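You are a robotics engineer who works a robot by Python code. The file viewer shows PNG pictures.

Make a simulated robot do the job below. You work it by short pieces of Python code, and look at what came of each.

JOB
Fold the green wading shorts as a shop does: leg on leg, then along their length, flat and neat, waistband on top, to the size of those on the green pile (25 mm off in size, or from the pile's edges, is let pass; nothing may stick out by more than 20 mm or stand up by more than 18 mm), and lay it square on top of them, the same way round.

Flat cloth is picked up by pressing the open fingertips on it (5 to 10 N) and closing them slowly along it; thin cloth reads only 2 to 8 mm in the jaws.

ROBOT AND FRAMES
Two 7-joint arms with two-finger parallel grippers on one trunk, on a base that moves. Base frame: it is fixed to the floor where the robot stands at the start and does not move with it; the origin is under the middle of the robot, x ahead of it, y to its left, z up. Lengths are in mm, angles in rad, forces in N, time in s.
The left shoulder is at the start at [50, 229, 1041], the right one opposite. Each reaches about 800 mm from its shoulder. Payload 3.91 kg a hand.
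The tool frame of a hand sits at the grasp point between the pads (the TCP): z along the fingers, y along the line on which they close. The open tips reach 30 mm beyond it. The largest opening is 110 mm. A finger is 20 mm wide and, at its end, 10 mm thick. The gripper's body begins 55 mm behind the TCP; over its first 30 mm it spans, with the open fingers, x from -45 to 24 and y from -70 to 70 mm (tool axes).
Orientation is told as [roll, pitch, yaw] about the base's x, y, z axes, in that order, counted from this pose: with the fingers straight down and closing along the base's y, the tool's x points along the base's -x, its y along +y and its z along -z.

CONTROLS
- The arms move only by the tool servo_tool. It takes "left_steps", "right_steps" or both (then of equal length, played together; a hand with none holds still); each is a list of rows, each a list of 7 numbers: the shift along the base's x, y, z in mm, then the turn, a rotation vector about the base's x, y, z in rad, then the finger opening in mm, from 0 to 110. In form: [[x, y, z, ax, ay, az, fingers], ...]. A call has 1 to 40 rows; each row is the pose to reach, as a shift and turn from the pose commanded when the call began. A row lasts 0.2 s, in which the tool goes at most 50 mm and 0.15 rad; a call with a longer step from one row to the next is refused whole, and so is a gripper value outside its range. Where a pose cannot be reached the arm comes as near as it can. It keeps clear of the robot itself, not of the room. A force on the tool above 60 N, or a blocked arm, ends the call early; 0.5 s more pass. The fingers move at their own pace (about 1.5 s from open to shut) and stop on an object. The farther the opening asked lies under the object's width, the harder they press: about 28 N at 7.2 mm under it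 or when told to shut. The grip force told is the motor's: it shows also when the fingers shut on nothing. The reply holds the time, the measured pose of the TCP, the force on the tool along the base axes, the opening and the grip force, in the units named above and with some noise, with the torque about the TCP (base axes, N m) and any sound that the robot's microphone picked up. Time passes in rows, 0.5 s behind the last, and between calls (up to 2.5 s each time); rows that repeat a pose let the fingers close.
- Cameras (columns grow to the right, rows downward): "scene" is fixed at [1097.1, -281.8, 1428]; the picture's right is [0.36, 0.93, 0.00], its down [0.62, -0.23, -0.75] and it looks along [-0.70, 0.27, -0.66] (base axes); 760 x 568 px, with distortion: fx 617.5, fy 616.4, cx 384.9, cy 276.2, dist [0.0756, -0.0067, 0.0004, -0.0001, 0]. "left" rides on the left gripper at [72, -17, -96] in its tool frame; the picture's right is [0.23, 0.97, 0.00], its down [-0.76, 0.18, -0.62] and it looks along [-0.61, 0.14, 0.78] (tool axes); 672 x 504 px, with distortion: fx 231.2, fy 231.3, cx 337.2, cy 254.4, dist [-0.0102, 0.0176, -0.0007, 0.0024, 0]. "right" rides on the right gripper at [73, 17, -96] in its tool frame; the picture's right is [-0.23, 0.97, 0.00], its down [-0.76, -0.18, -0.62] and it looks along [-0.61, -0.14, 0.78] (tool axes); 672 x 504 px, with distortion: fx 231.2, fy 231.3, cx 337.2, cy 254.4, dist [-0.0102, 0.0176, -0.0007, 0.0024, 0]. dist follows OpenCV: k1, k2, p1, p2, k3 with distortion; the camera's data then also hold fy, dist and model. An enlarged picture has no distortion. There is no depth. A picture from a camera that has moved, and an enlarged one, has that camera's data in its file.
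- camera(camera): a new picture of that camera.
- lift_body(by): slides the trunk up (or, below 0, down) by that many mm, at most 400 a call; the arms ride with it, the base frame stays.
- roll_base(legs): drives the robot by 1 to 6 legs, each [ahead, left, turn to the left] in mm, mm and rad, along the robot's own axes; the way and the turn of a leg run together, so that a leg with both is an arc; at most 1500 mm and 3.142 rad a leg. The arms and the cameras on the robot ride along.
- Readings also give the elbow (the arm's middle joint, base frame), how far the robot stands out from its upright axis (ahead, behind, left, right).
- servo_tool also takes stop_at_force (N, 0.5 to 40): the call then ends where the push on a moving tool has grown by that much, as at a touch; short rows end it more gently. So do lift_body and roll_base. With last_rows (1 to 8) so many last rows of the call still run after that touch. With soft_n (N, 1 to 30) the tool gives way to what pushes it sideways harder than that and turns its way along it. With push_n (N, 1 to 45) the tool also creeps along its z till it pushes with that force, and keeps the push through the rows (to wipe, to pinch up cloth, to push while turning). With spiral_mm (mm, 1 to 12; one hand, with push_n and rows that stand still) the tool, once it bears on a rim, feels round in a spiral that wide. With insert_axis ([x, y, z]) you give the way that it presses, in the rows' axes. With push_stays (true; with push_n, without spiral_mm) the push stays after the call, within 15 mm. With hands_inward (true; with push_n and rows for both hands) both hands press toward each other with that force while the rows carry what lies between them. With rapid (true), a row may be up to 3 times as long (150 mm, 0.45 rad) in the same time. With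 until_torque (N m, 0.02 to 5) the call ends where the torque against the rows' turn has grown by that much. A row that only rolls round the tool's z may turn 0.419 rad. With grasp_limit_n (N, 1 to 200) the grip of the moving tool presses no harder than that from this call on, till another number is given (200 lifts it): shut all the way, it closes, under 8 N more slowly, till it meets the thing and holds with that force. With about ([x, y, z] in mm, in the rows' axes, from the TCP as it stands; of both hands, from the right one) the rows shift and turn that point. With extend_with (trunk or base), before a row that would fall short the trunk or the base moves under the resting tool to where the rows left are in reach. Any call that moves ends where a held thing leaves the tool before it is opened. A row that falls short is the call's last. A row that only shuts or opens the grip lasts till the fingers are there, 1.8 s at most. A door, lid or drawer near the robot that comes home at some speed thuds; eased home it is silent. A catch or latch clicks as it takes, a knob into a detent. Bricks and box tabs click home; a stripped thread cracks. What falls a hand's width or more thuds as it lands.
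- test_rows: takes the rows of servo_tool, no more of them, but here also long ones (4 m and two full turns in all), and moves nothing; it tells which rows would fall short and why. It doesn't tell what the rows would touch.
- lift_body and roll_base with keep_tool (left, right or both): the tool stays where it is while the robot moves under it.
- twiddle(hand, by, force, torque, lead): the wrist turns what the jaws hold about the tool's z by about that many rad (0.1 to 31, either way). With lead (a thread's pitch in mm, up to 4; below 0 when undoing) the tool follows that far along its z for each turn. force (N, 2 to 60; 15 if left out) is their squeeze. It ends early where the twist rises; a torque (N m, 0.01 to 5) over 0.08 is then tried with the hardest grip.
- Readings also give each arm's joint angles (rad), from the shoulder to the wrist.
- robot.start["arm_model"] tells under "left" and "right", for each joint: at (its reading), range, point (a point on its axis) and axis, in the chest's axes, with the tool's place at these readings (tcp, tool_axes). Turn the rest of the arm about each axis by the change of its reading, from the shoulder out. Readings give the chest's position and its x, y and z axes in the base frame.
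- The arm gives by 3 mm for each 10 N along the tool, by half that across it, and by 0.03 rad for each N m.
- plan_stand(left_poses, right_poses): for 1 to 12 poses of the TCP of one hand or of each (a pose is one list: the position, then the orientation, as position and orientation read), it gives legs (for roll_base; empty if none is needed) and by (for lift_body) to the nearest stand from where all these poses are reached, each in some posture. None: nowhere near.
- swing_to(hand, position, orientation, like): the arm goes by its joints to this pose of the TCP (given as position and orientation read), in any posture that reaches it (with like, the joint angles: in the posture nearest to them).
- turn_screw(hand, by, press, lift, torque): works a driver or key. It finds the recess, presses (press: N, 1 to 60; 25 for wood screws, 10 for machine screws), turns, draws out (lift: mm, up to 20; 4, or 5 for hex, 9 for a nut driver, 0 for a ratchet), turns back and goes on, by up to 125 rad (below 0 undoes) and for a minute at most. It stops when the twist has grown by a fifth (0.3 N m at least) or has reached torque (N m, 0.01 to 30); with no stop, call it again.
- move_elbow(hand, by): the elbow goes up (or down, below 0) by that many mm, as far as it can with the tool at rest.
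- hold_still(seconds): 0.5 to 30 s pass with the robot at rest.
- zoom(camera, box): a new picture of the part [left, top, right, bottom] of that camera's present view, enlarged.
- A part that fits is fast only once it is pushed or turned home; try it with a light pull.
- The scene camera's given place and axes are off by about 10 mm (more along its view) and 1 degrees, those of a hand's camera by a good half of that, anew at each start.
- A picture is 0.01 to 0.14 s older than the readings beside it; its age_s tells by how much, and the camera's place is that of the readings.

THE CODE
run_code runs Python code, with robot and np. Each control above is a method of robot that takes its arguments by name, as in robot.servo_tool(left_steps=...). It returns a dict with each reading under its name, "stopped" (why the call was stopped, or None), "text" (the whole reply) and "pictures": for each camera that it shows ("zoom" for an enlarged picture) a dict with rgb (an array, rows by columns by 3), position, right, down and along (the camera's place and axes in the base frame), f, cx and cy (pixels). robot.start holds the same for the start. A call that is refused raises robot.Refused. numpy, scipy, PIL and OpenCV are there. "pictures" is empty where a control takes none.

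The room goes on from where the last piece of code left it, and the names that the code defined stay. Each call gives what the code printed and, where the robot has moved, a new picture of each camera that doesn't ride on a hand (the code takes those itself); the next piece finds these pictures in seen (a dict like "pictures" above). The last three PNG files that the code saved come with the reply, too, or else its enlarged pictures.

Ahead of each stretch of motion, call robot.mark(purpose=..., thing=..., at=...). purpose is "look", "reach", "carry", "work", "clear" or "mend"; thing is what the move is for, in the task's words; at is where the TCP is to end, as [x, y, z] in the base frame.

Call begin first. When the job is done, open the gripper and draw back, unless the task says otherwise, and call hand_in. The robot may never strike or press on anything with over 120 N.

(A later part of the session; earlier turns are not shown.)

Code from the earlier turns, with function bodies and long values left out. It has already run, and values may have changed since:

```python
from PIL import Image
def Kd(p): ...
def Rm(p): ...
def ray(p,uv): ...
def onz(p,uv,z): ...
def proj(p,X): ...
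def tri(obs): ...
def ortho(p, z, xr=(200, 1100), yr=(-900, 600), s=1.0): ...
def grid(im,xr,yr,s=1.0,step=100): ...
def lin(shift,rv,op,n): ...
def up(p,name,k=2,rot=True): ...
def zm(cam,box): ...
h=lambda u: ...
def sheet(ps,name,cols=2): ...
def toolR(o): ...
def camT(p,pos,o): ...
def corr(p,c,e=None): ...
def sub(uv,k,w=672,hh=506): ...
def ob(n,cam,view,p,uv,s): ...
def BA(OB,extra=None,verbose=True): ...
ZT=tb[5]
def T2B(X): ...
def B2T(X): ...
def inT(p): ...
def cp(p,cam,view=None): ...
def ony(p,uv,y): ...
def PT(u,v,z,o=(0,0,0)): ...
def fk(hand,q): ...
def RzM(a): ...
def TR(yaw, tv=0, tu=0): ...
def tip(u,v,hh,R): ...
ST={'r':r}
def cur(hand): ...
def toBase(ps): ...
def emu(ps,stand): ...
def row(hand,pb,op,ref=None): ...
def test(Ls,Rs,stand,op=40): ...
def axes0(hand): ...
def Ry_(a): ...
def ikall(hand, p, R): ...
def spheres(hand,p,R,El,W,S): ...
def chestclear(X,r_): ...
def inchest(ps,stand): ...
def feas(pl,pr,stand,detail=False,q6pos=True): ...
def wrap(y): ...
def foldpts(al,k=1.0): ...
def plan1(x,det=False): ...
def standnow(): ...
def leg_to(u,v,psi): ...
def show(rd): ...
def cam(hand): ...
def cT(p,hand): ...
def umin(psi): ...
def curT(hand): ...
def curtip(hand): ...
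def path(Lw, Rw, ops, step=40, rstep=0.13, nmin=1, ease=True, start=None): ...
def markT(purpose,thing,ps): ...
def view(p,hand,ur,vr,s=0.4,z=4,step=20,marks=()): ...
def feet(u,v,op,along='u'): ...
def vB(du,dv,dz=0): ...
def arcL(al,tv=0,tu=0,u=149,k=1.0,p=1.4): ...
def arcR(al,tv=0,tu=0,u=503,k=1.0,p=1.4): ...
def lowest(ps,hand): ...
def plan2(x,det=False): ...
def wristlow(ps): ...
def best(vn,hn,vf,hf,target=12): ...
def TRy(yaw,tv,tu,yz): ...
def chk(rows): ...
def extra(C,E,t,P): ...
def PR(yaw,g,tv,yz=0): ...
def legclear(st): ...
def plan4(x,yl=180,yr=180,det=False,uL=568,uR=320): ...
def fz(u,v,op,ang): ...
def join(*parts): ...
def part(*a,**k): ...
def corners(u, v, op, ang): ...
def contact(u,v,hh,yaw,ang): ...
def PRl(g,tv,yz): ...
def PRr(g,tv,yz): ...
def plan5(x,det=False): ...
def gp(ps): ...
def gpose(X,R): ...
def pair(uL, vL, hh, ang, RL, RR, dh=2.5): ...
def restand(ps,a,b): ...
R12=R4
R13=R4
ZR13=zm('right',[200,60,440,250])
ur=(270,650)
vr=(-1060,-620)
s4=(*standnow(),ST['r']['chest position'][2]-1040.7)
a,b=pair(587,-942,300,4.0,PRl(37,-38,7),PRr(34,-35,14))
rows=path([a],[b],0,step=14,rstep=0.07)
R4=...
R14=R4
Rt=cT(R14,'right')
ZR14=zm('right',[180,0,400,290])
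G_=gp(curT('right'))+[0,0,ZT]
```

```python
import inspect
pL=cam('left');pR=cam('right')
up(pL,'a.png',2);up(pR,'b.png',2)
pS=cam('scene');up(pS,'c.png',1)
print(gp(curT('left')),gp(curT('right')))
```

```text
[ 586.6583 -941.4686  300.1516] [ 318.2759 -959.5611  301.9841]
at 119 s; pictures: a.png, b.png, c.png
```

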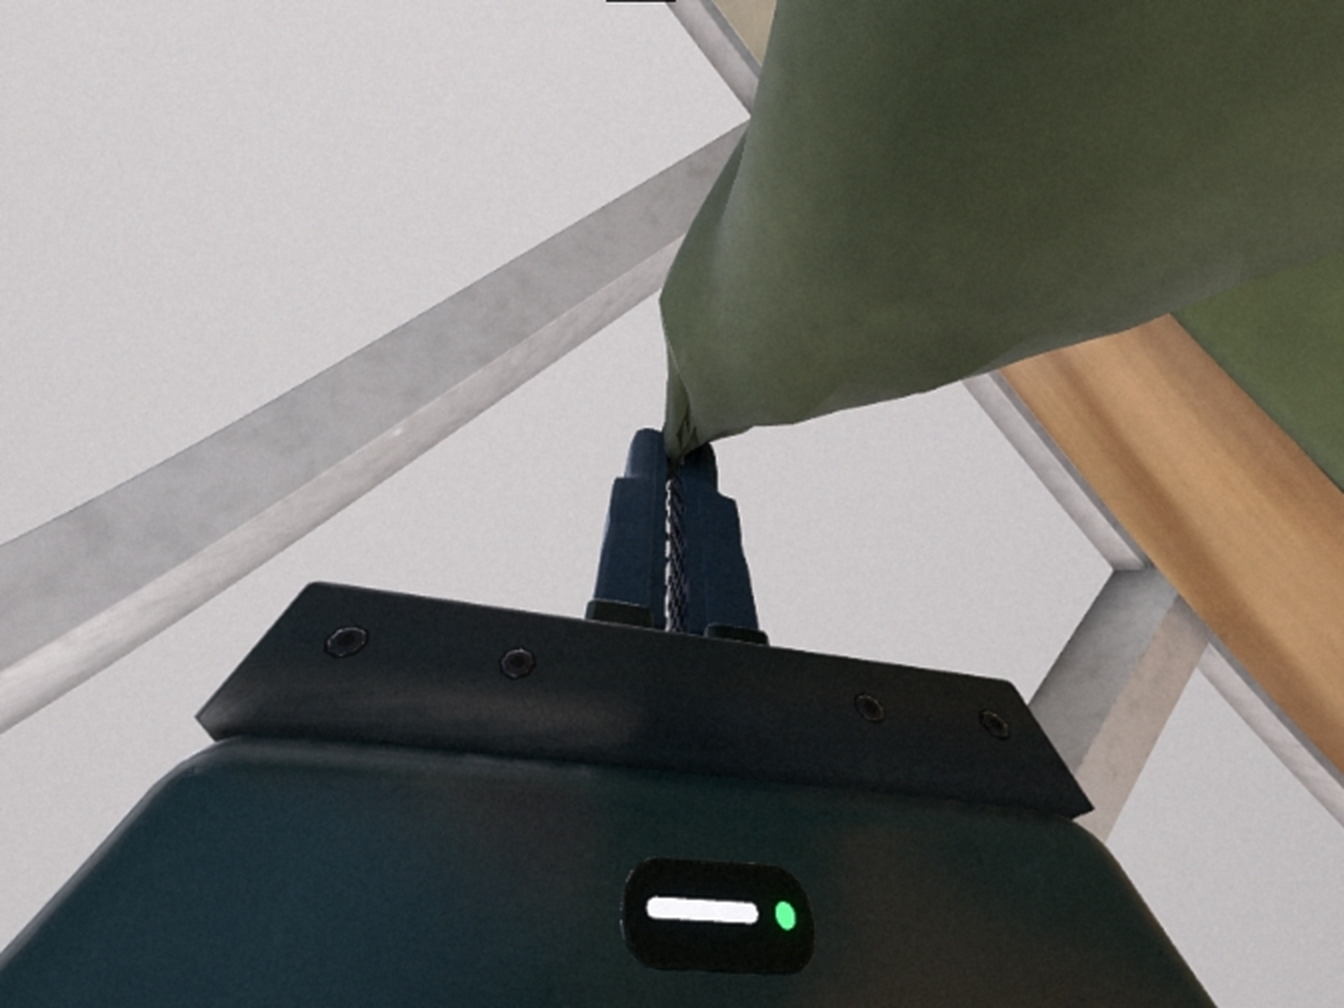

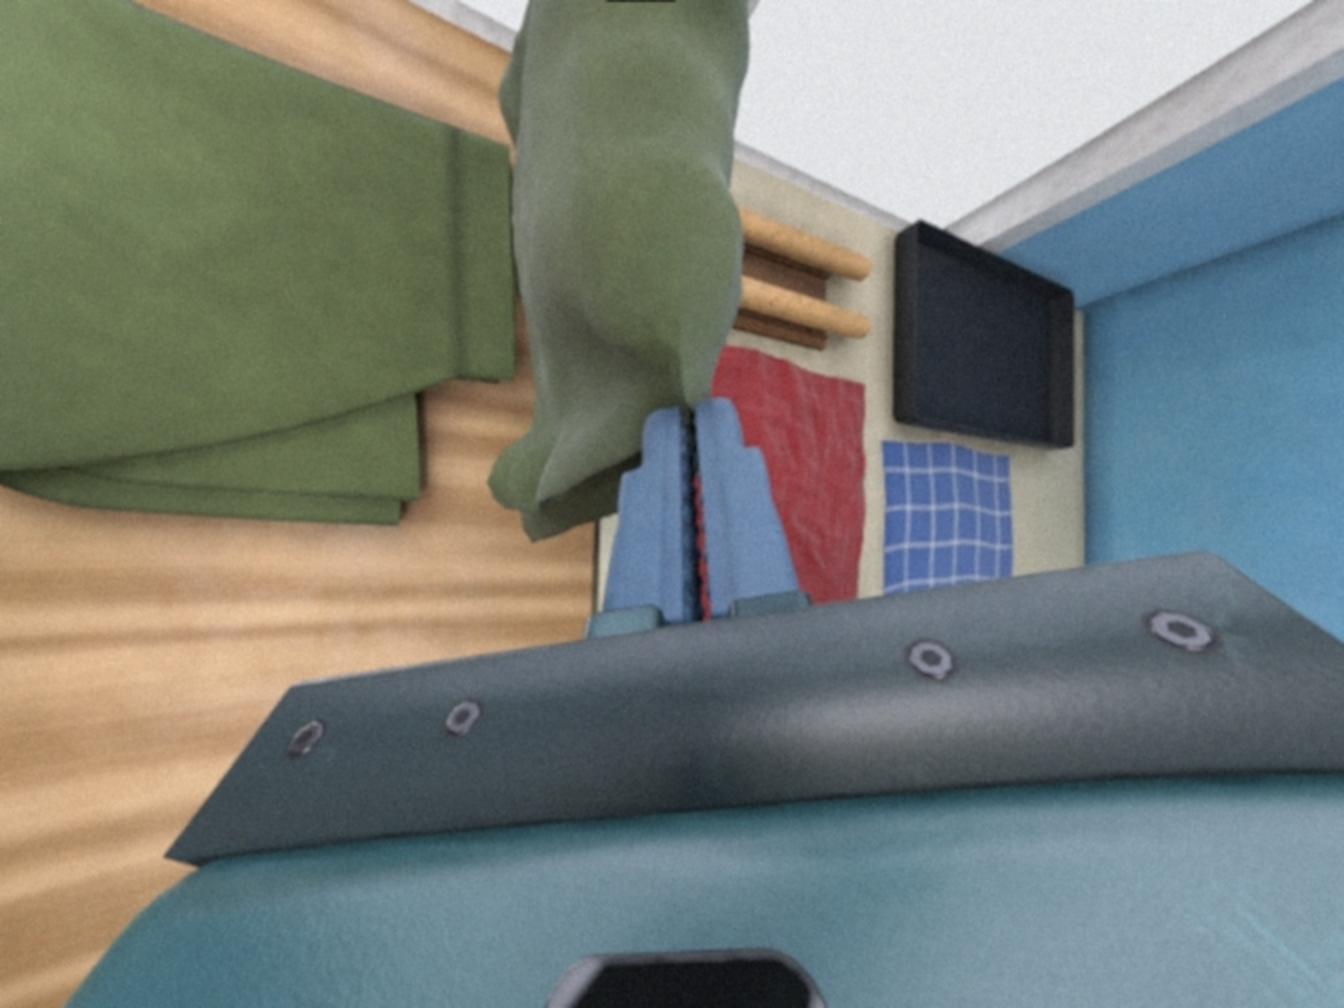

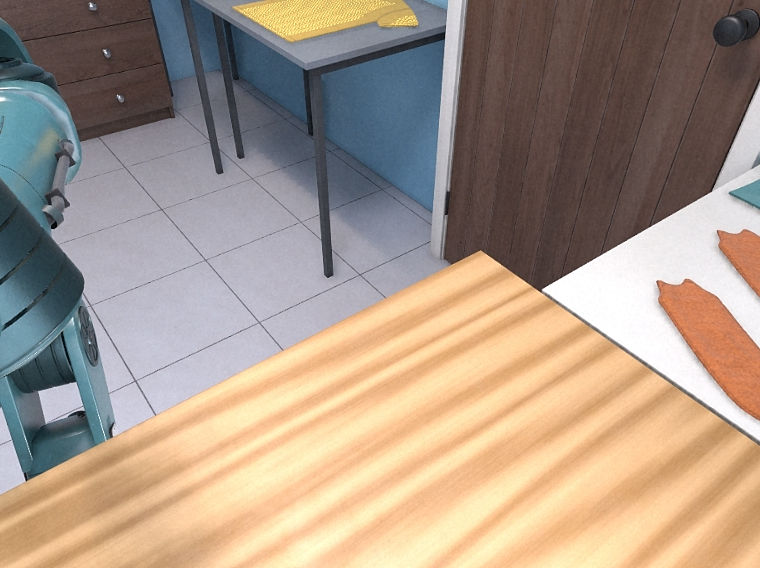

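```python
W=[pair(587,-922,256,4.0,PRl(37,-38,7),PRr(34,-35,14)),
   pair(586,-897,235,4.2,PRl(37,-38,7),PRr(34,-35,14)),
   pair(585,-848,219,4.5,PRl(37,-39,7),PRr(34,-34,14))]
rows=path([w[0] for w in W],[w[1] for w in W],0,step=14)
ok=chk(rows)
for a,b in zip(path.poses['left'],path.poses['right']): print(gp(a).round(),gp(b).round())
```

```text
11 dist [269. 270. 270. 270. 270. 270. 270. 270. 270. 270. 270.] 269.0
feas [30, 33, 36, 40, 44, 50, 55, 60, 62, 58, 55]
low 187 211
every row is in reach
[ 587. -940.  293.] [ 318. -958.  295.]
[ 587. -936.  280.] [ 318. -954.  282.]
[ 587. -930.  268.] [ 318. -948.  270.]
[ 587. -923.  257.] [ 317. -942.  260.]
[ 587. -914.  248.] [ 317. -934.  250.]
[ 586. -904.  239.] [ 317. -923.  241.]
[ 586. -892.  233.] [ 316. -912.  235.]
[ 586. -881.  227.] [ 316. -901.  230.]
[ 585. -868.  223.] [ 316. -889.  226.]
[ 585. -855.  220.] [ 316. -876.  222.]
[ 585. -848.  219.] [ 316. -869.  221.]
at 119 s; pictures: scene
```

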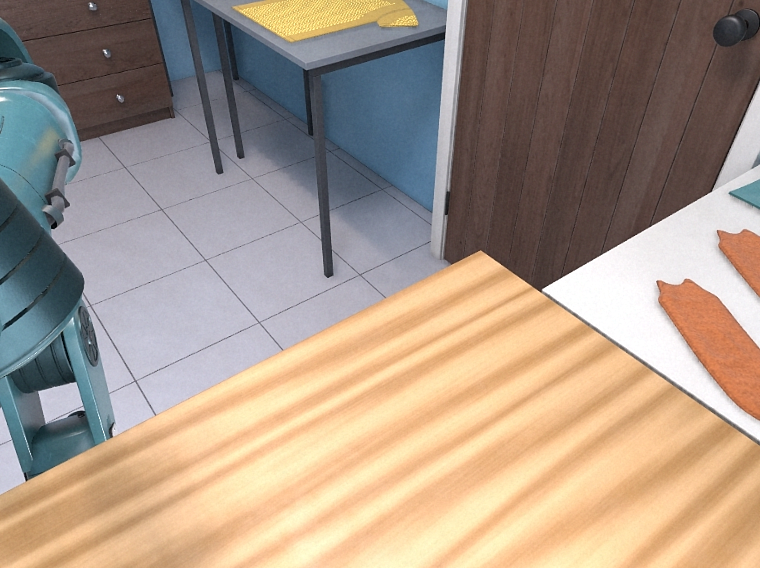

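```python
markT('carry','green wading shorts',W[-1][0])
show(robot.servo_tool(**rows))
pL=cam('left');pR=cam('right');pR1=pR
up(pL,'a.png',2);up(pR,'b.png',2)
```

```text
t 121.8 stopped None stand [-185.  -760.7  -21.5] chest z 1165.8
left tip [ 590.3 -850.7  214.2] z [ 0.65 -0.43 -0.62] y [-0.09  0.77 -0.63] op 3.6 gf 27.9 F [-1.2, -0.1, -0.7] q [ 1.76  0.53 -2.01  1.14 -1.81  0.52 -1.52]
right tip [ 320.6 -872.2  216.9] z [ 0.65 -0.32 -0.69] y [ 0.21 -0.8   0.56] op 2.9 gf 28.3 F [-0.3, -0.9, -0.1] q [ 1.98 -0.09 -1.97  1.66 -2.    1.33  1.06]
  > left joints allow a turn about the tool's z of: [1.396, -5.236]
  > right joints allow a turn about the tool's z of: [2.443, -4.189]
  > stands out: [760.0, 300.0, 440.0, 300.0]
  > stops so far: 1
at 122 s; pictures: scene, a.png, b.png
```

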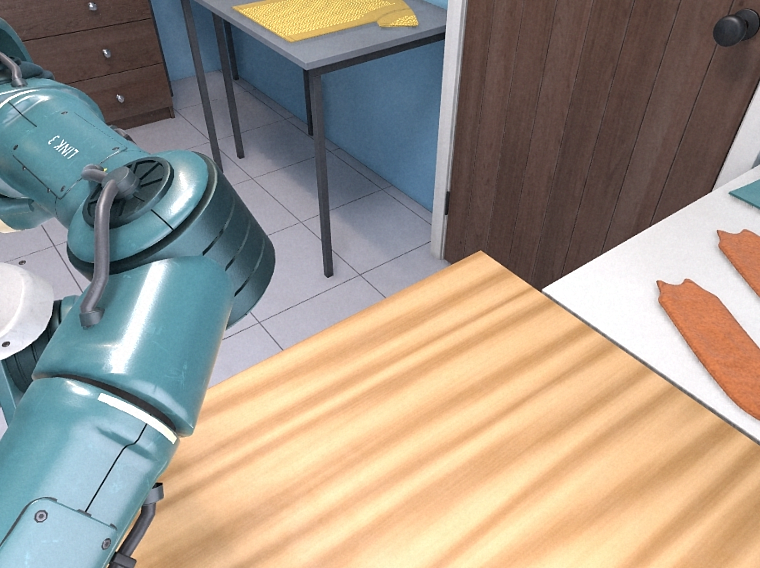

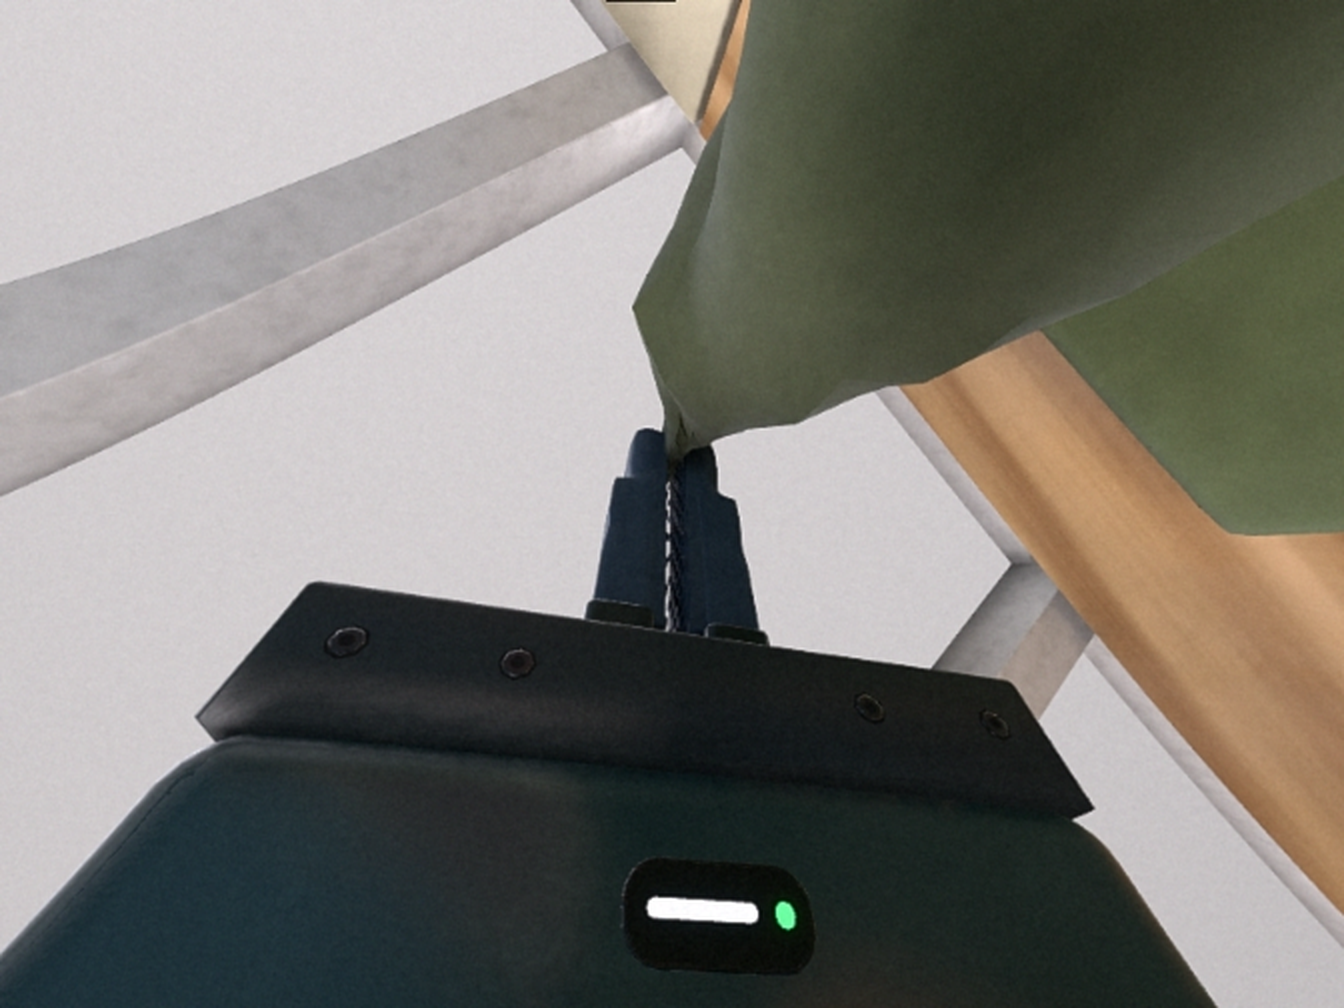

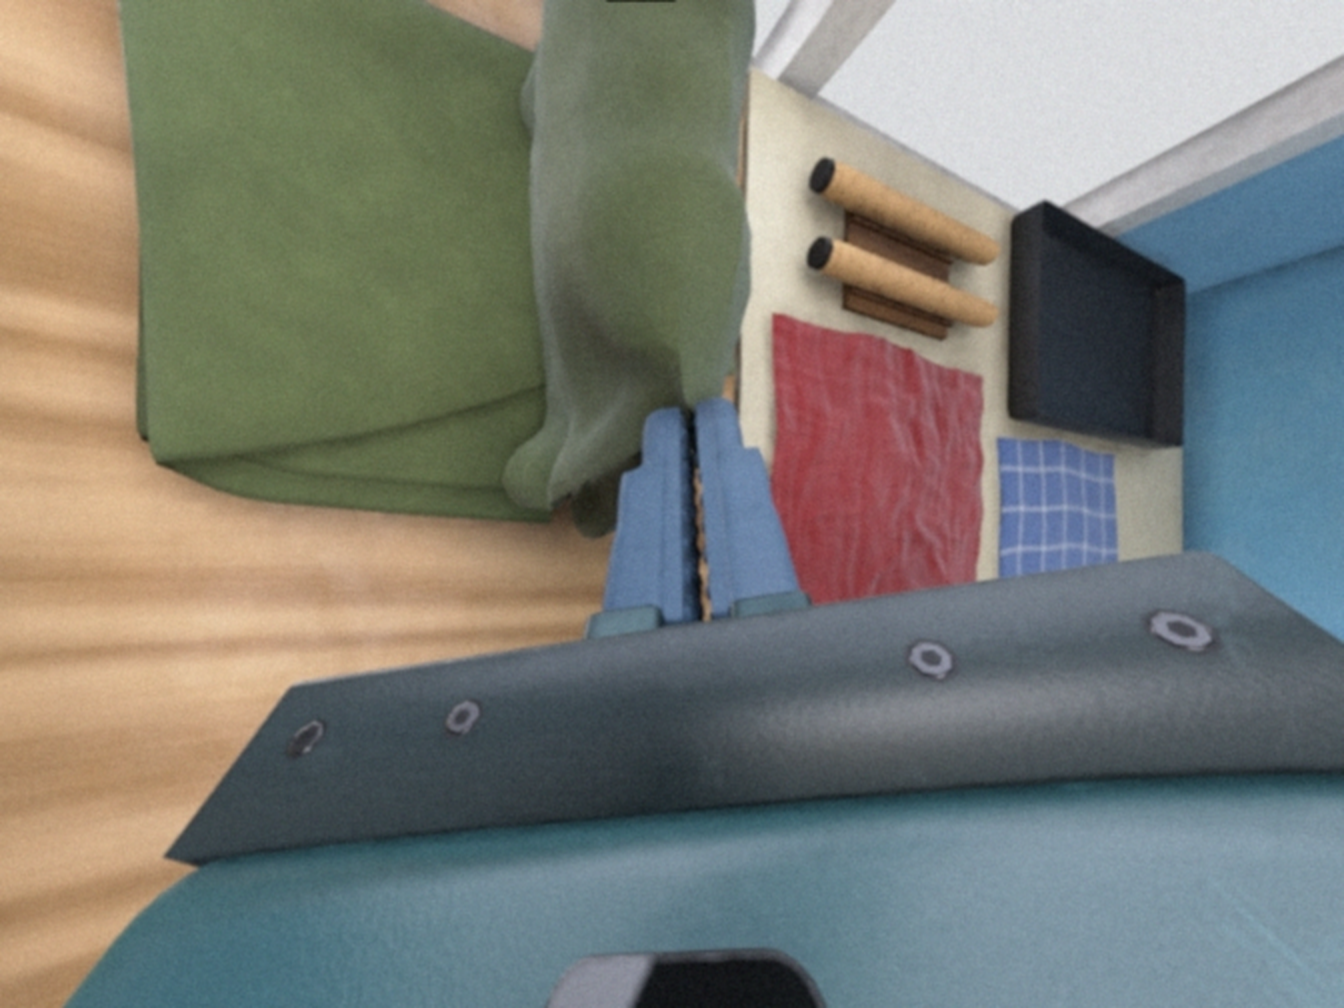

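```python
z1=zm('right',[220,170,340,290]);z2=zm('right',[220,0,340,120])
up(z1,'a.png',1);up(z2,'b.png',1)
Image.fromarray(view(pR,'right',(230,640),(-1050,-620),0.45,z=22)).save('c.png')
```

```text
at 123 s; pictures: a.png, b.png, c.png
```

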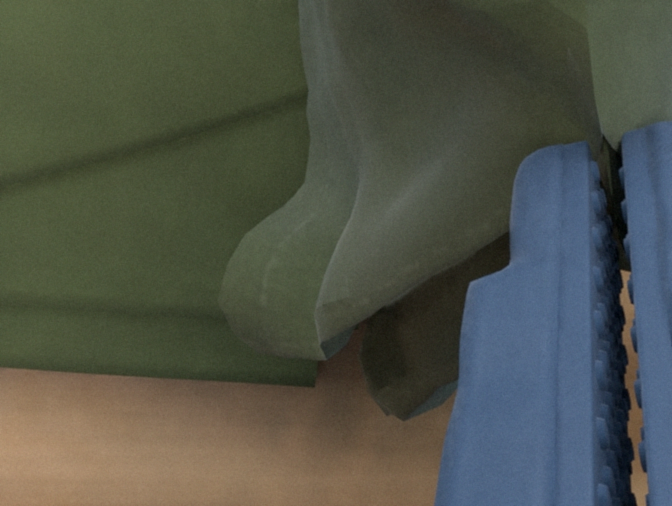

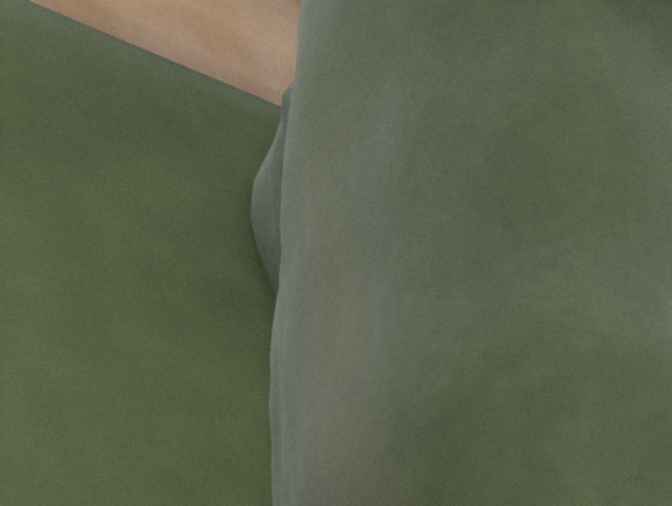

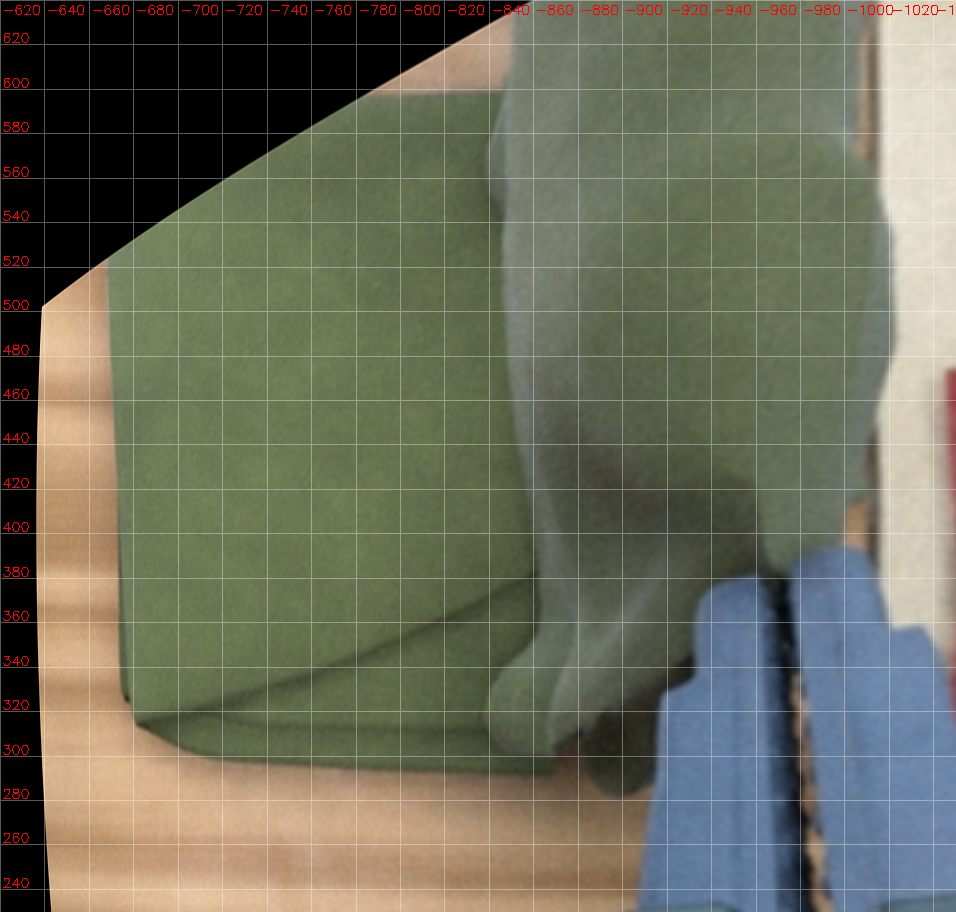

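```python
W=[pair(584,-820,206,4.5,PRl(37,-39,7),PRr(34,-32,14)),
   pair(583,-795,183,4.5,PRl(37,-40,7),PRr(34,-27,14)),
   pair(582,-765,146,4.5,PRl(37,-41,7),PRr(34,-20,14))]
rows=path([w[0] for w in W],[w[1] for w in W],0,step=14)
ok=chk(rows)
if ok:
    markT('carry','green wading shorts',W[-1][0])
    show(robot.servo_tool(**rows))
    pL=cam('left');pR=cam('right');pR2=pR
    up(pL,'a.png',2);up(pR,'b.png',2)
    Image.fromarray(view(pR,'right',(230,640),(-1050,-620),0.45,z=22)).save('c.png')
```

```text
10 dist [270. 270. 270. 270. 270. 270. 270. 270. 270. 270.] 271.0
feas [53, 49, 46, 44, 42, 40, 39, 37, 35, 35]
low 111 156
every row is in reach
t 125.2 stopped None stand [-185.  -760.7  -21.5] chest z 1165.7
left tip [ 587.5 -769.2  142. ] z [ 0.66 -0.44 -0.6 ] y [-0.09  0.75 -0.65] op 3.6 gf 27.8 F [-1.4, -0.1, -0.3] q [ 1.67  0.73 -2.07  1.26 -2.03  0.34 -1.38]
right tip [ 318.  -787.3  142.2] z [ 0.61 -0.14 -0.78] y [ 0.22 -0.91  0.35] op 2.9 gf 27.6 F [0.0, -0.8, 0.5] q [ 1.8  -0.24 -1.96  1.51 -2.04  1.2   1.22]
  > left joints allow a turn about the tool's z of: [2.269, -5.585]
  > right joints allow a turn about the tool's z of: [2.269, -2.793]
  > stands out: [730.0, 300.0, 490.0, 300.0]
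  > stops so far: 1
at 125 s; pictures: scene, a.png, b.png, c.png
```

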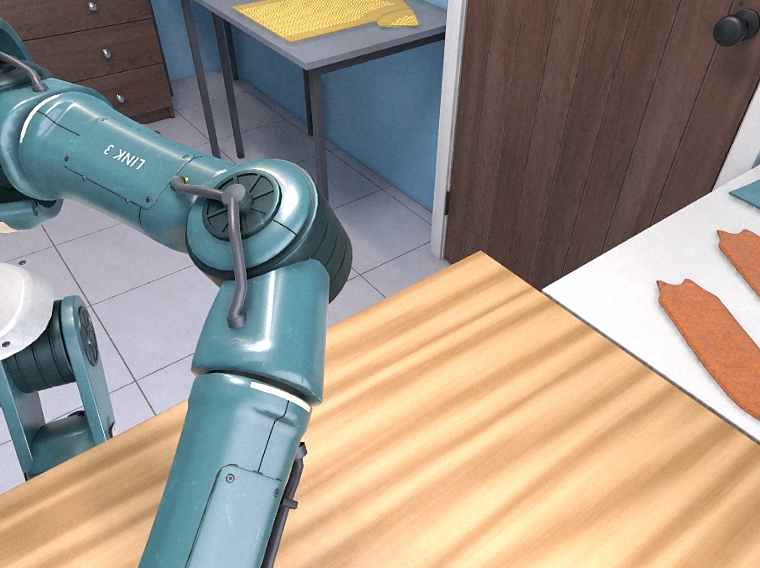

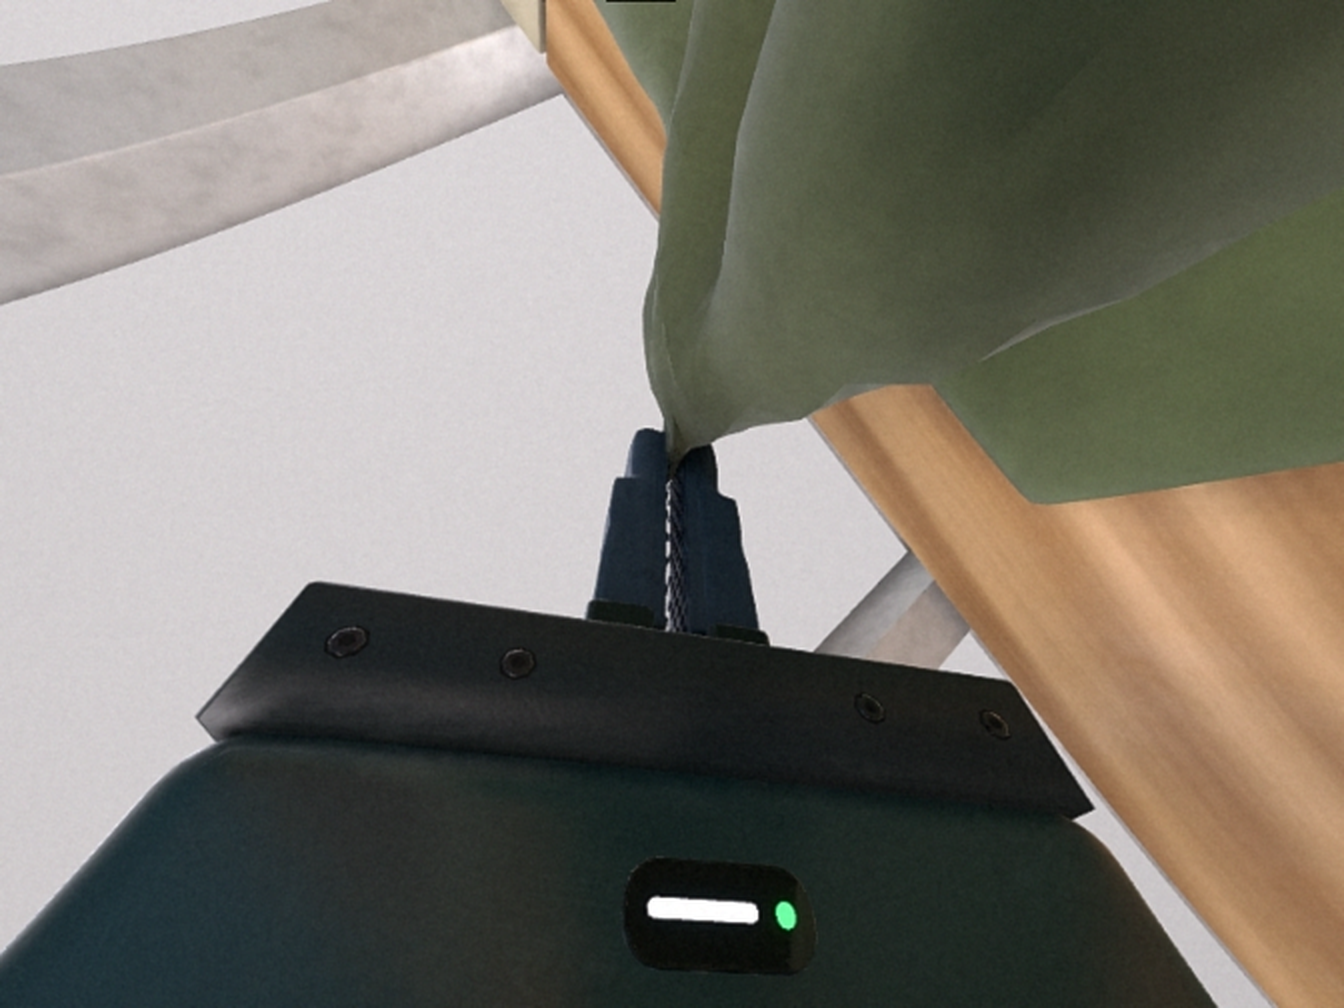

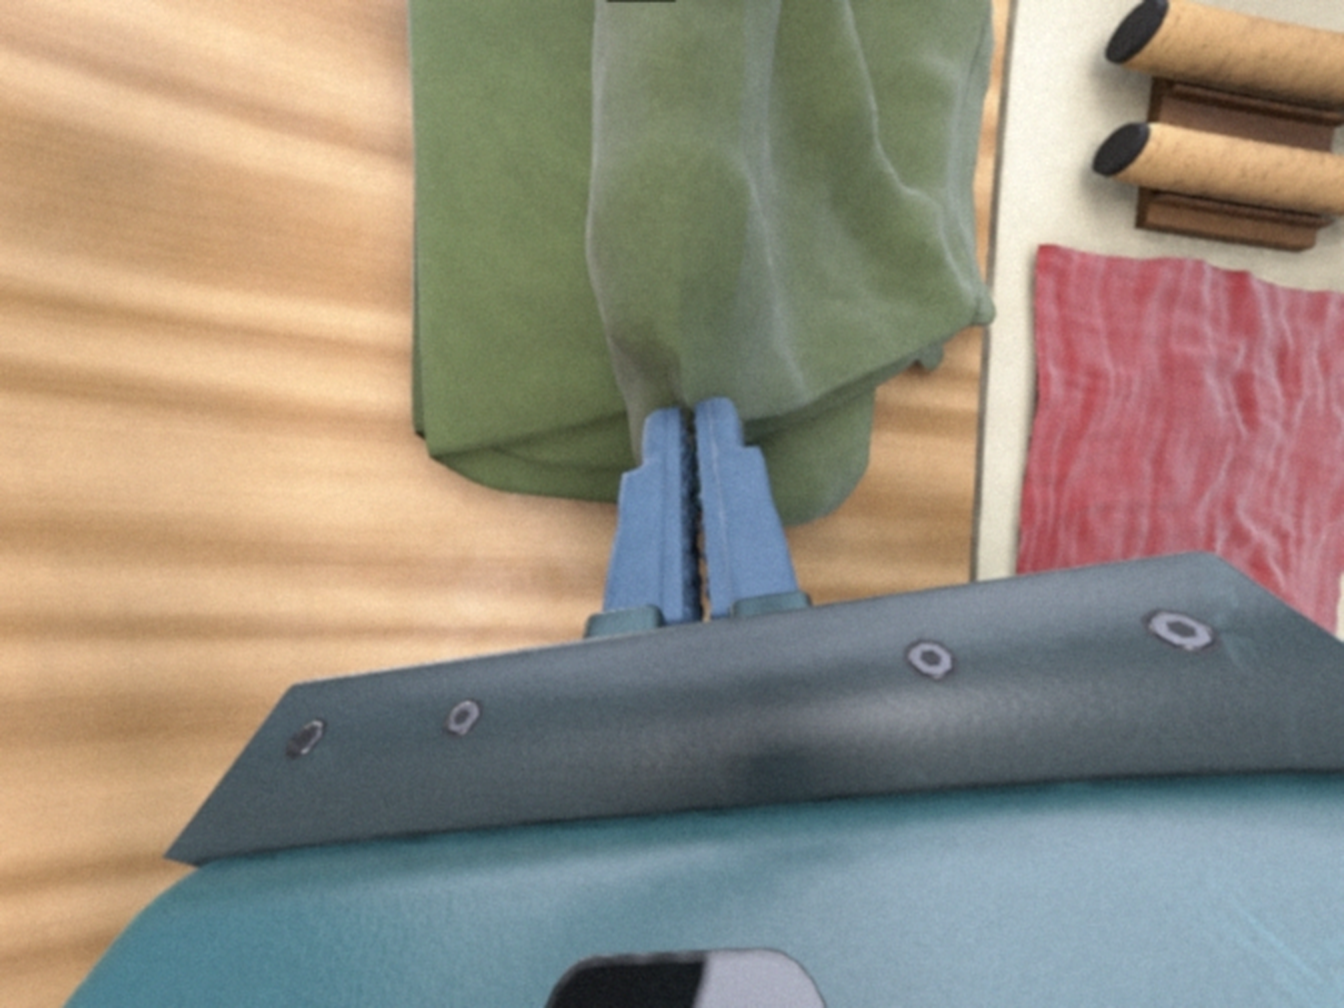

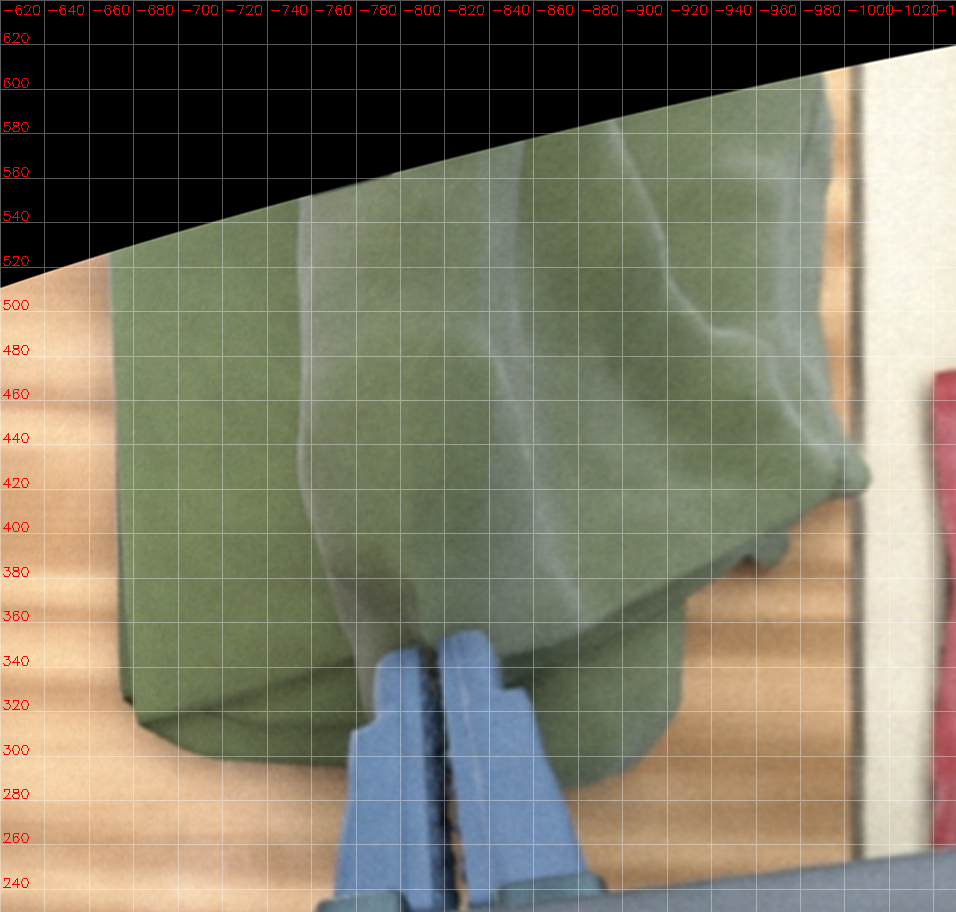

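```python
z1=zm('right',[360,130,520,280]);z2=zm('right',[380,0,530,150])
up(z1,'a.png',1.5);up(z2,'b.png',1.5)
z3=zm('left',[270,0,560,260]);up(z3,'c.png',1.5)
```

```text
Traceback (most recent call last):
  File "code77", line 2, in <module>
    up(z1,'a.png',1.5);up(z2,'b.png',1.5)
    ~~^^^^^^^^^^^^^^^^
  File "code5", line 7, in up
    im=Image.fromarray(p['rgb']); im=im.resize((im.width*k,im.height*k),Image.LANCZOS); im.save(name)
                                     ~~~~~~~~~^^^^^^^^^^^^^^^^^^^^^^^^^^^^^^^^^^^^^^^^
TypeError: 'float' object cannot be interpreted as an integer
at 125 s; pictures: 311_zoom.png, 312_zoom.png
```

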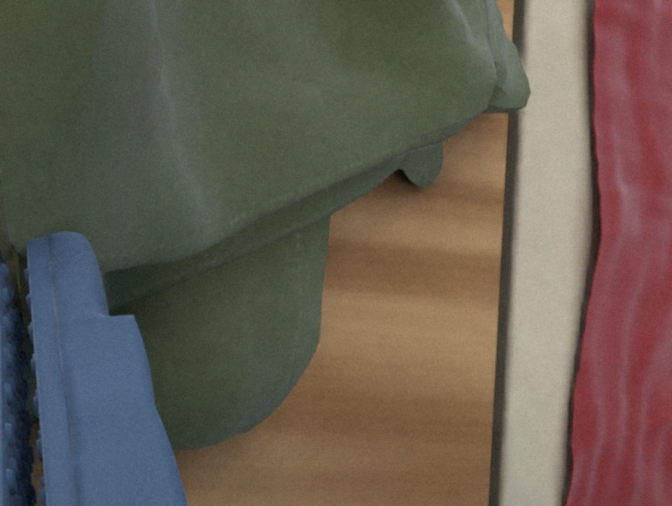

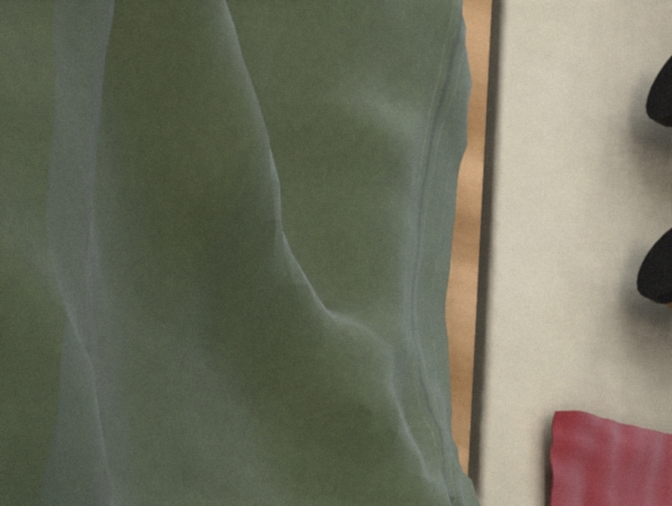

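```python
st=standnow()
for dz in (124,60,0,180,235):
    out=[]
    for tr in (-30,-20,-10,0,10):
        best=max((round(feas(*pair(579,-672,45,4.5,PRl(37,-45,7),PRr(g,tr,yz)),(*st,dz))),g,yz) for g in (20,34,48) for yz in (4,14,24))
        out.append((tr,best))
    print(dz,out)
for dv in (40,80,120):
  for dpsi in (0,10,-10):
    s=(st[0]-(0 if dpsi>=0 else 20),st[1]+dv,st[2]+dpsi,124)
    print(np.round(s),[(tr,round(feas(*pair(579,-672,45,4.5,PRl(37,-45,7),PRr(34,tr,14)),s))) for tr in (-35,-20,-10,0)], 'umin',round(umin(s[2])))
```

```text
124 [(-30, (-1, 48, 24)), (-20, (10, 48, 24)), (-10, (20, 48, 24)), (0, (29, 48, 24)), (10, (36, 48, 24))]
60 [(-30, (7, 48, 24)), (-20, (17, 48, 24)), (-10, (26, 48, 24)), (0, (34, 48, 24)), (10, (42, 48, 24))]
0 [(-30, (11, 48, 24)), (-20, (20, 48, 24)), (-10, (29, 48, 24)), (0, (38, 48, 24)), (10, (45, 48, 24))]
180 [(-30, (-11, 48, 24)), (-20, (1, 48, 24)), (-10, (10, 48, 24)), (0, (18, 48, 24)), (10, (24, 48, 24))]
235 [(-30, (-16, 20, 24)), (-20, (-13, 48, 24)), (-10, (-3, 48, 24)), (0, (5, 48, 24)), (10, (9, 34, 24))]
[-185. -721.  -21.  124.] [(-35, -16), (-20, 4), (-10, 17), (0, 29)] umin -182
[-185. -721.  -11.  124.] [(-35, 13), (-20, 32), (-10, 39), (0, 39)] umin -159
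[-205. -721.  -31.  124.] [(-35, -58), (-20, -33), (-10, -18), (0, -6)] umin -199
[-185. -681.  -21.  124.] [(-35, 4), (-20, 23), (-10, 35), (0, 46)] umin -182
[-185. -681.  -11.  124.] [(-35, 31), (-20, 34), (-10, 34), (0, 34)] umin -159
[-205. -681.  -31.  124.] [(-35, -31), (-20, -11), (-10, 1), (0, 11)] umin -199
[-185. -641.  -21.  124.] [(-35, 22), (-20, 40), (-10, 51), (0, 61)] umin -182
[-185. -641.  -11.  124.] [(-35, 25), (-20, 25), (-10, 25), (0, 25)] umin -159
[-205. -641.  -31.  124.] [(-35, -11), (-20, 7), (-10, 18), (0, 27)] umin -199
at 125 s; pictures: none, as the robot has not moved
```

```python
st=standnow()
seq=[(curT('left'),curT('right')),
     pair(581,-730,110,4,PRl(37,-42,7),PRr(34,-27,14)),
     pair(580,-700,72,3.5,PRl(37,-44,7),PRr(34,-33,14)),
     pair(579,-672,45,3.2,PRl(37,-46,7),PRr(34,-38,14))]
for dv in (80,100,120,140,160):
  for dpsi in (0,4,8):
    s=(st[0],st[1]+dv,st[2]+dpsi,124)
    print(np.round(s),[round(feas(a,b,s)) for a,b in seq])
print([ (round(lowest(a,'left')),round(lowest(b,'right')),round(wristlow(a)),round(wristlow(b))) for a,b in seq])
```

```text
[-185. -681.  -21.  124.] [66, 43, 20, -3]
[-185. -681.  -17.  124.] [56, 54, 31, 8]
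[-185. -681.  -13.  124.] [40, 45, 41, 19]
[-185. -661.  -21.  124.] [64, 51, 29, 7]
[-185. -661.  -17.  124.] [49, 55, 39, 18]
[-185. -661.  -13.  124.] [32, 39, 39, 29]
[-185. -641.  -21.  124.] [57, 59, 37, 16]
[-185. -641.  -17.  124.] [41, 48, 47, 27]
[-185. -641.  -13.  124.] [24, 32, 33, 33]
[-185. -621.  -21.  124.] [48, 56, 45, 25]
[-185. -621.  -17.  124.] [32, 41, 43, 35]
[-185. -621.  -13.  124.] [16, 25, 27, 28]
[-185. -601.  -21.  124.] [39, 49, 51, 32]
[-185. -601.  -17.  124.] [23, 33, 36, 37]
[-185. -601.  -13.  124.] [7, 17, 20, 22]
[(112, 155, 189, 250), (73, 111, 151, 206), (55, 65, 131, 159), (25, 32, 100, 123)]
at 125 s; pictures: none, as the robot has not moved
```

```python
lg=leg_to(-188,-615,-21.5);print(lg)
markT('carry','green wading shorts',curT('left'))
show(robot.roll_base(legs=[lg],keep_tool='both'))
print(gp(curT('left')),gp(curT('right')))
pL=cam('left');pR=cam('right');pR3=pR
up(pR,'b.png',2)
Image.fromarray(view(pR,'right',(230,640),(-1050,-620),0.45,z=22)).save('c.png')
```

```text
[-56.13596581787112, 134.44846113525364, -0.0005054327701574796]
t 129.0 stopped None stand [-184.6 -613.4  -21.5] chest z 1166.1
left tip [ 587.9 -767.1  141.4] z [ 0.66 -0.44 -0.6 ] y [-0.09  0.75 -0.65] op 3.6 gf 27.8 F [-1.3, 0.1, -0.3] q [ 1.57  0.32 -1.98  0.9  -1.96  0.44 -1.38]
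right tip [ 318.  -785.9  141.6] z [ 0.61 -0.14 -0.78] y [ 0.22 -0.91  0.34] op 2.9 gf 27.7 F [-0.1, -0.9, 0.8] q [ 1.84  0.16 -2.06  1.75 -2.14  1.06  1.13]
  > stands out: [780.0, 300.0, 380.0, 320.0]
  > stops so far: 1
[ 582.5508 -763.5434  146.1917] [ 313.0761 -784.7683  147.8566]
at 129 s; pictures: scene, b.png, c.png
```

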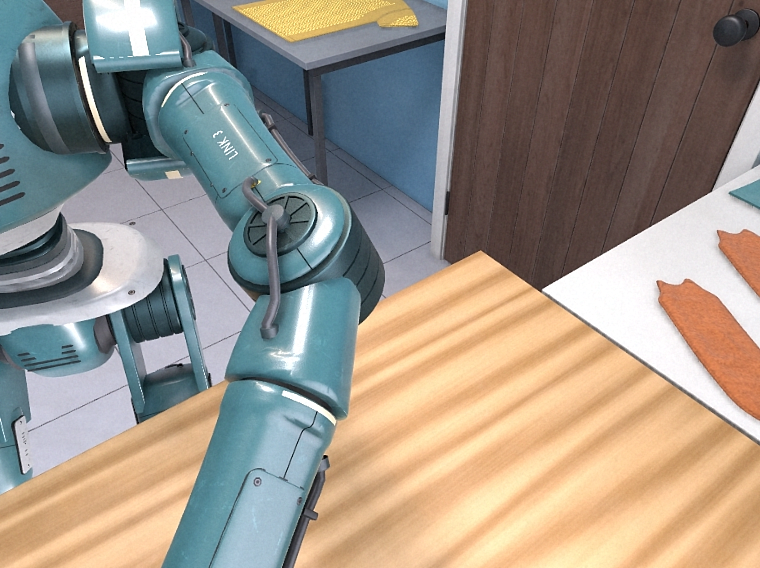

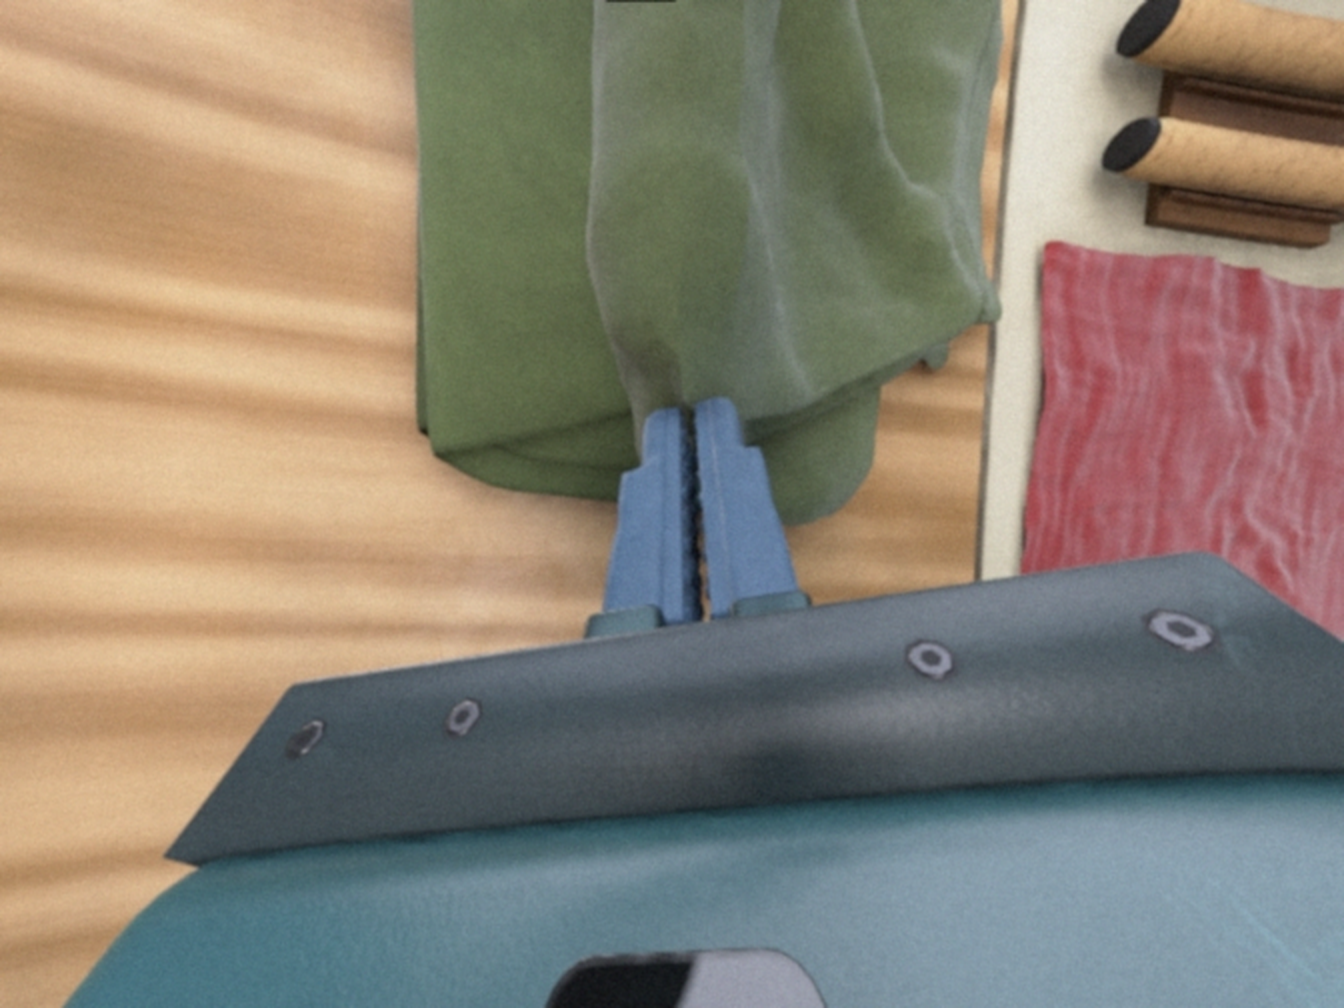

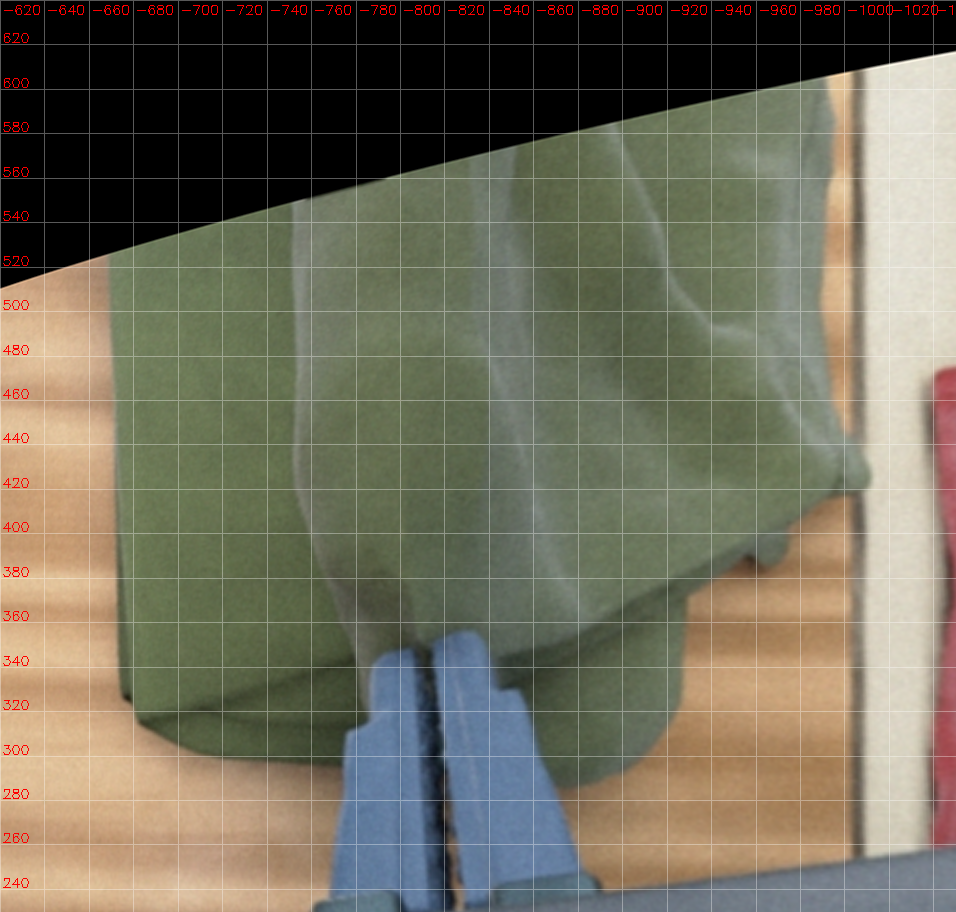

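```python
W=[pair(581,-728,114,4.0,PRl(37,-43,7),PRr(34,-28,14)),
   pair(580,-696,76,3.5,PRl(37,-45,7),PRr(34,-35,14))]
rows=path([w[0] for w in W],[w[1] for w in W],0,step=14)
ok=chk(rows)
if ok:
    markT('carry','green wading shorts',W[-1][0])
    show(robot.servo_tool(**rows))
    pL=cam('left');pR=cam('right');pR4=pR;pL4=pL
    up(pL,'a.png',2);up(pR,'b.png',2)
    Image.fromarray(view(pR,'right',(230,640),(-1050,-620),0.45,z=28)).save('c.png')
```

```text
9 dist [271. 270. 270. 270. 270. 270. 270. 270. 270.] 271.0
feas [47, 50, 53, 55, 57, 58, 53, 47, 45]
low 57 67
every row is in reach
t 131.2 stopped None stand [-184.5 -613.3  -21.5] chest z 1168.0
left tip [ 584.5 -699.7   71.4] z [ 0.67 -0.49 -0.56] y [-0.08  0.7  -0.71] op 3.6 gf 28.3 F [-1.0, -0.4, 0.2] q [ 1.4   0.51 -1.91  1.   -2.32  0.26 -1.14]
right tip [ 315.7 -714.7   73.7] z [ 0.66 -0.33 -0.68] y [ 0.2  -0.8   0.57] op 2.9 gf 28.3 F [0.1, -1.7, 0.2] q [ 1.63 -0.2  -2.13  1.52 -2.31  1.32  1.22]
  > left joints allow a turn about the tool's z of: [2.793, -5.585]
  > right joints allow a turn about the tool's z of: [2.269, -4.363]
  > stands out: [760.0, 300.0, 430.0, 300.0]
  > stops so far: 1
at 132 s; pictures: scene, a.png, b.png, c.png
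```

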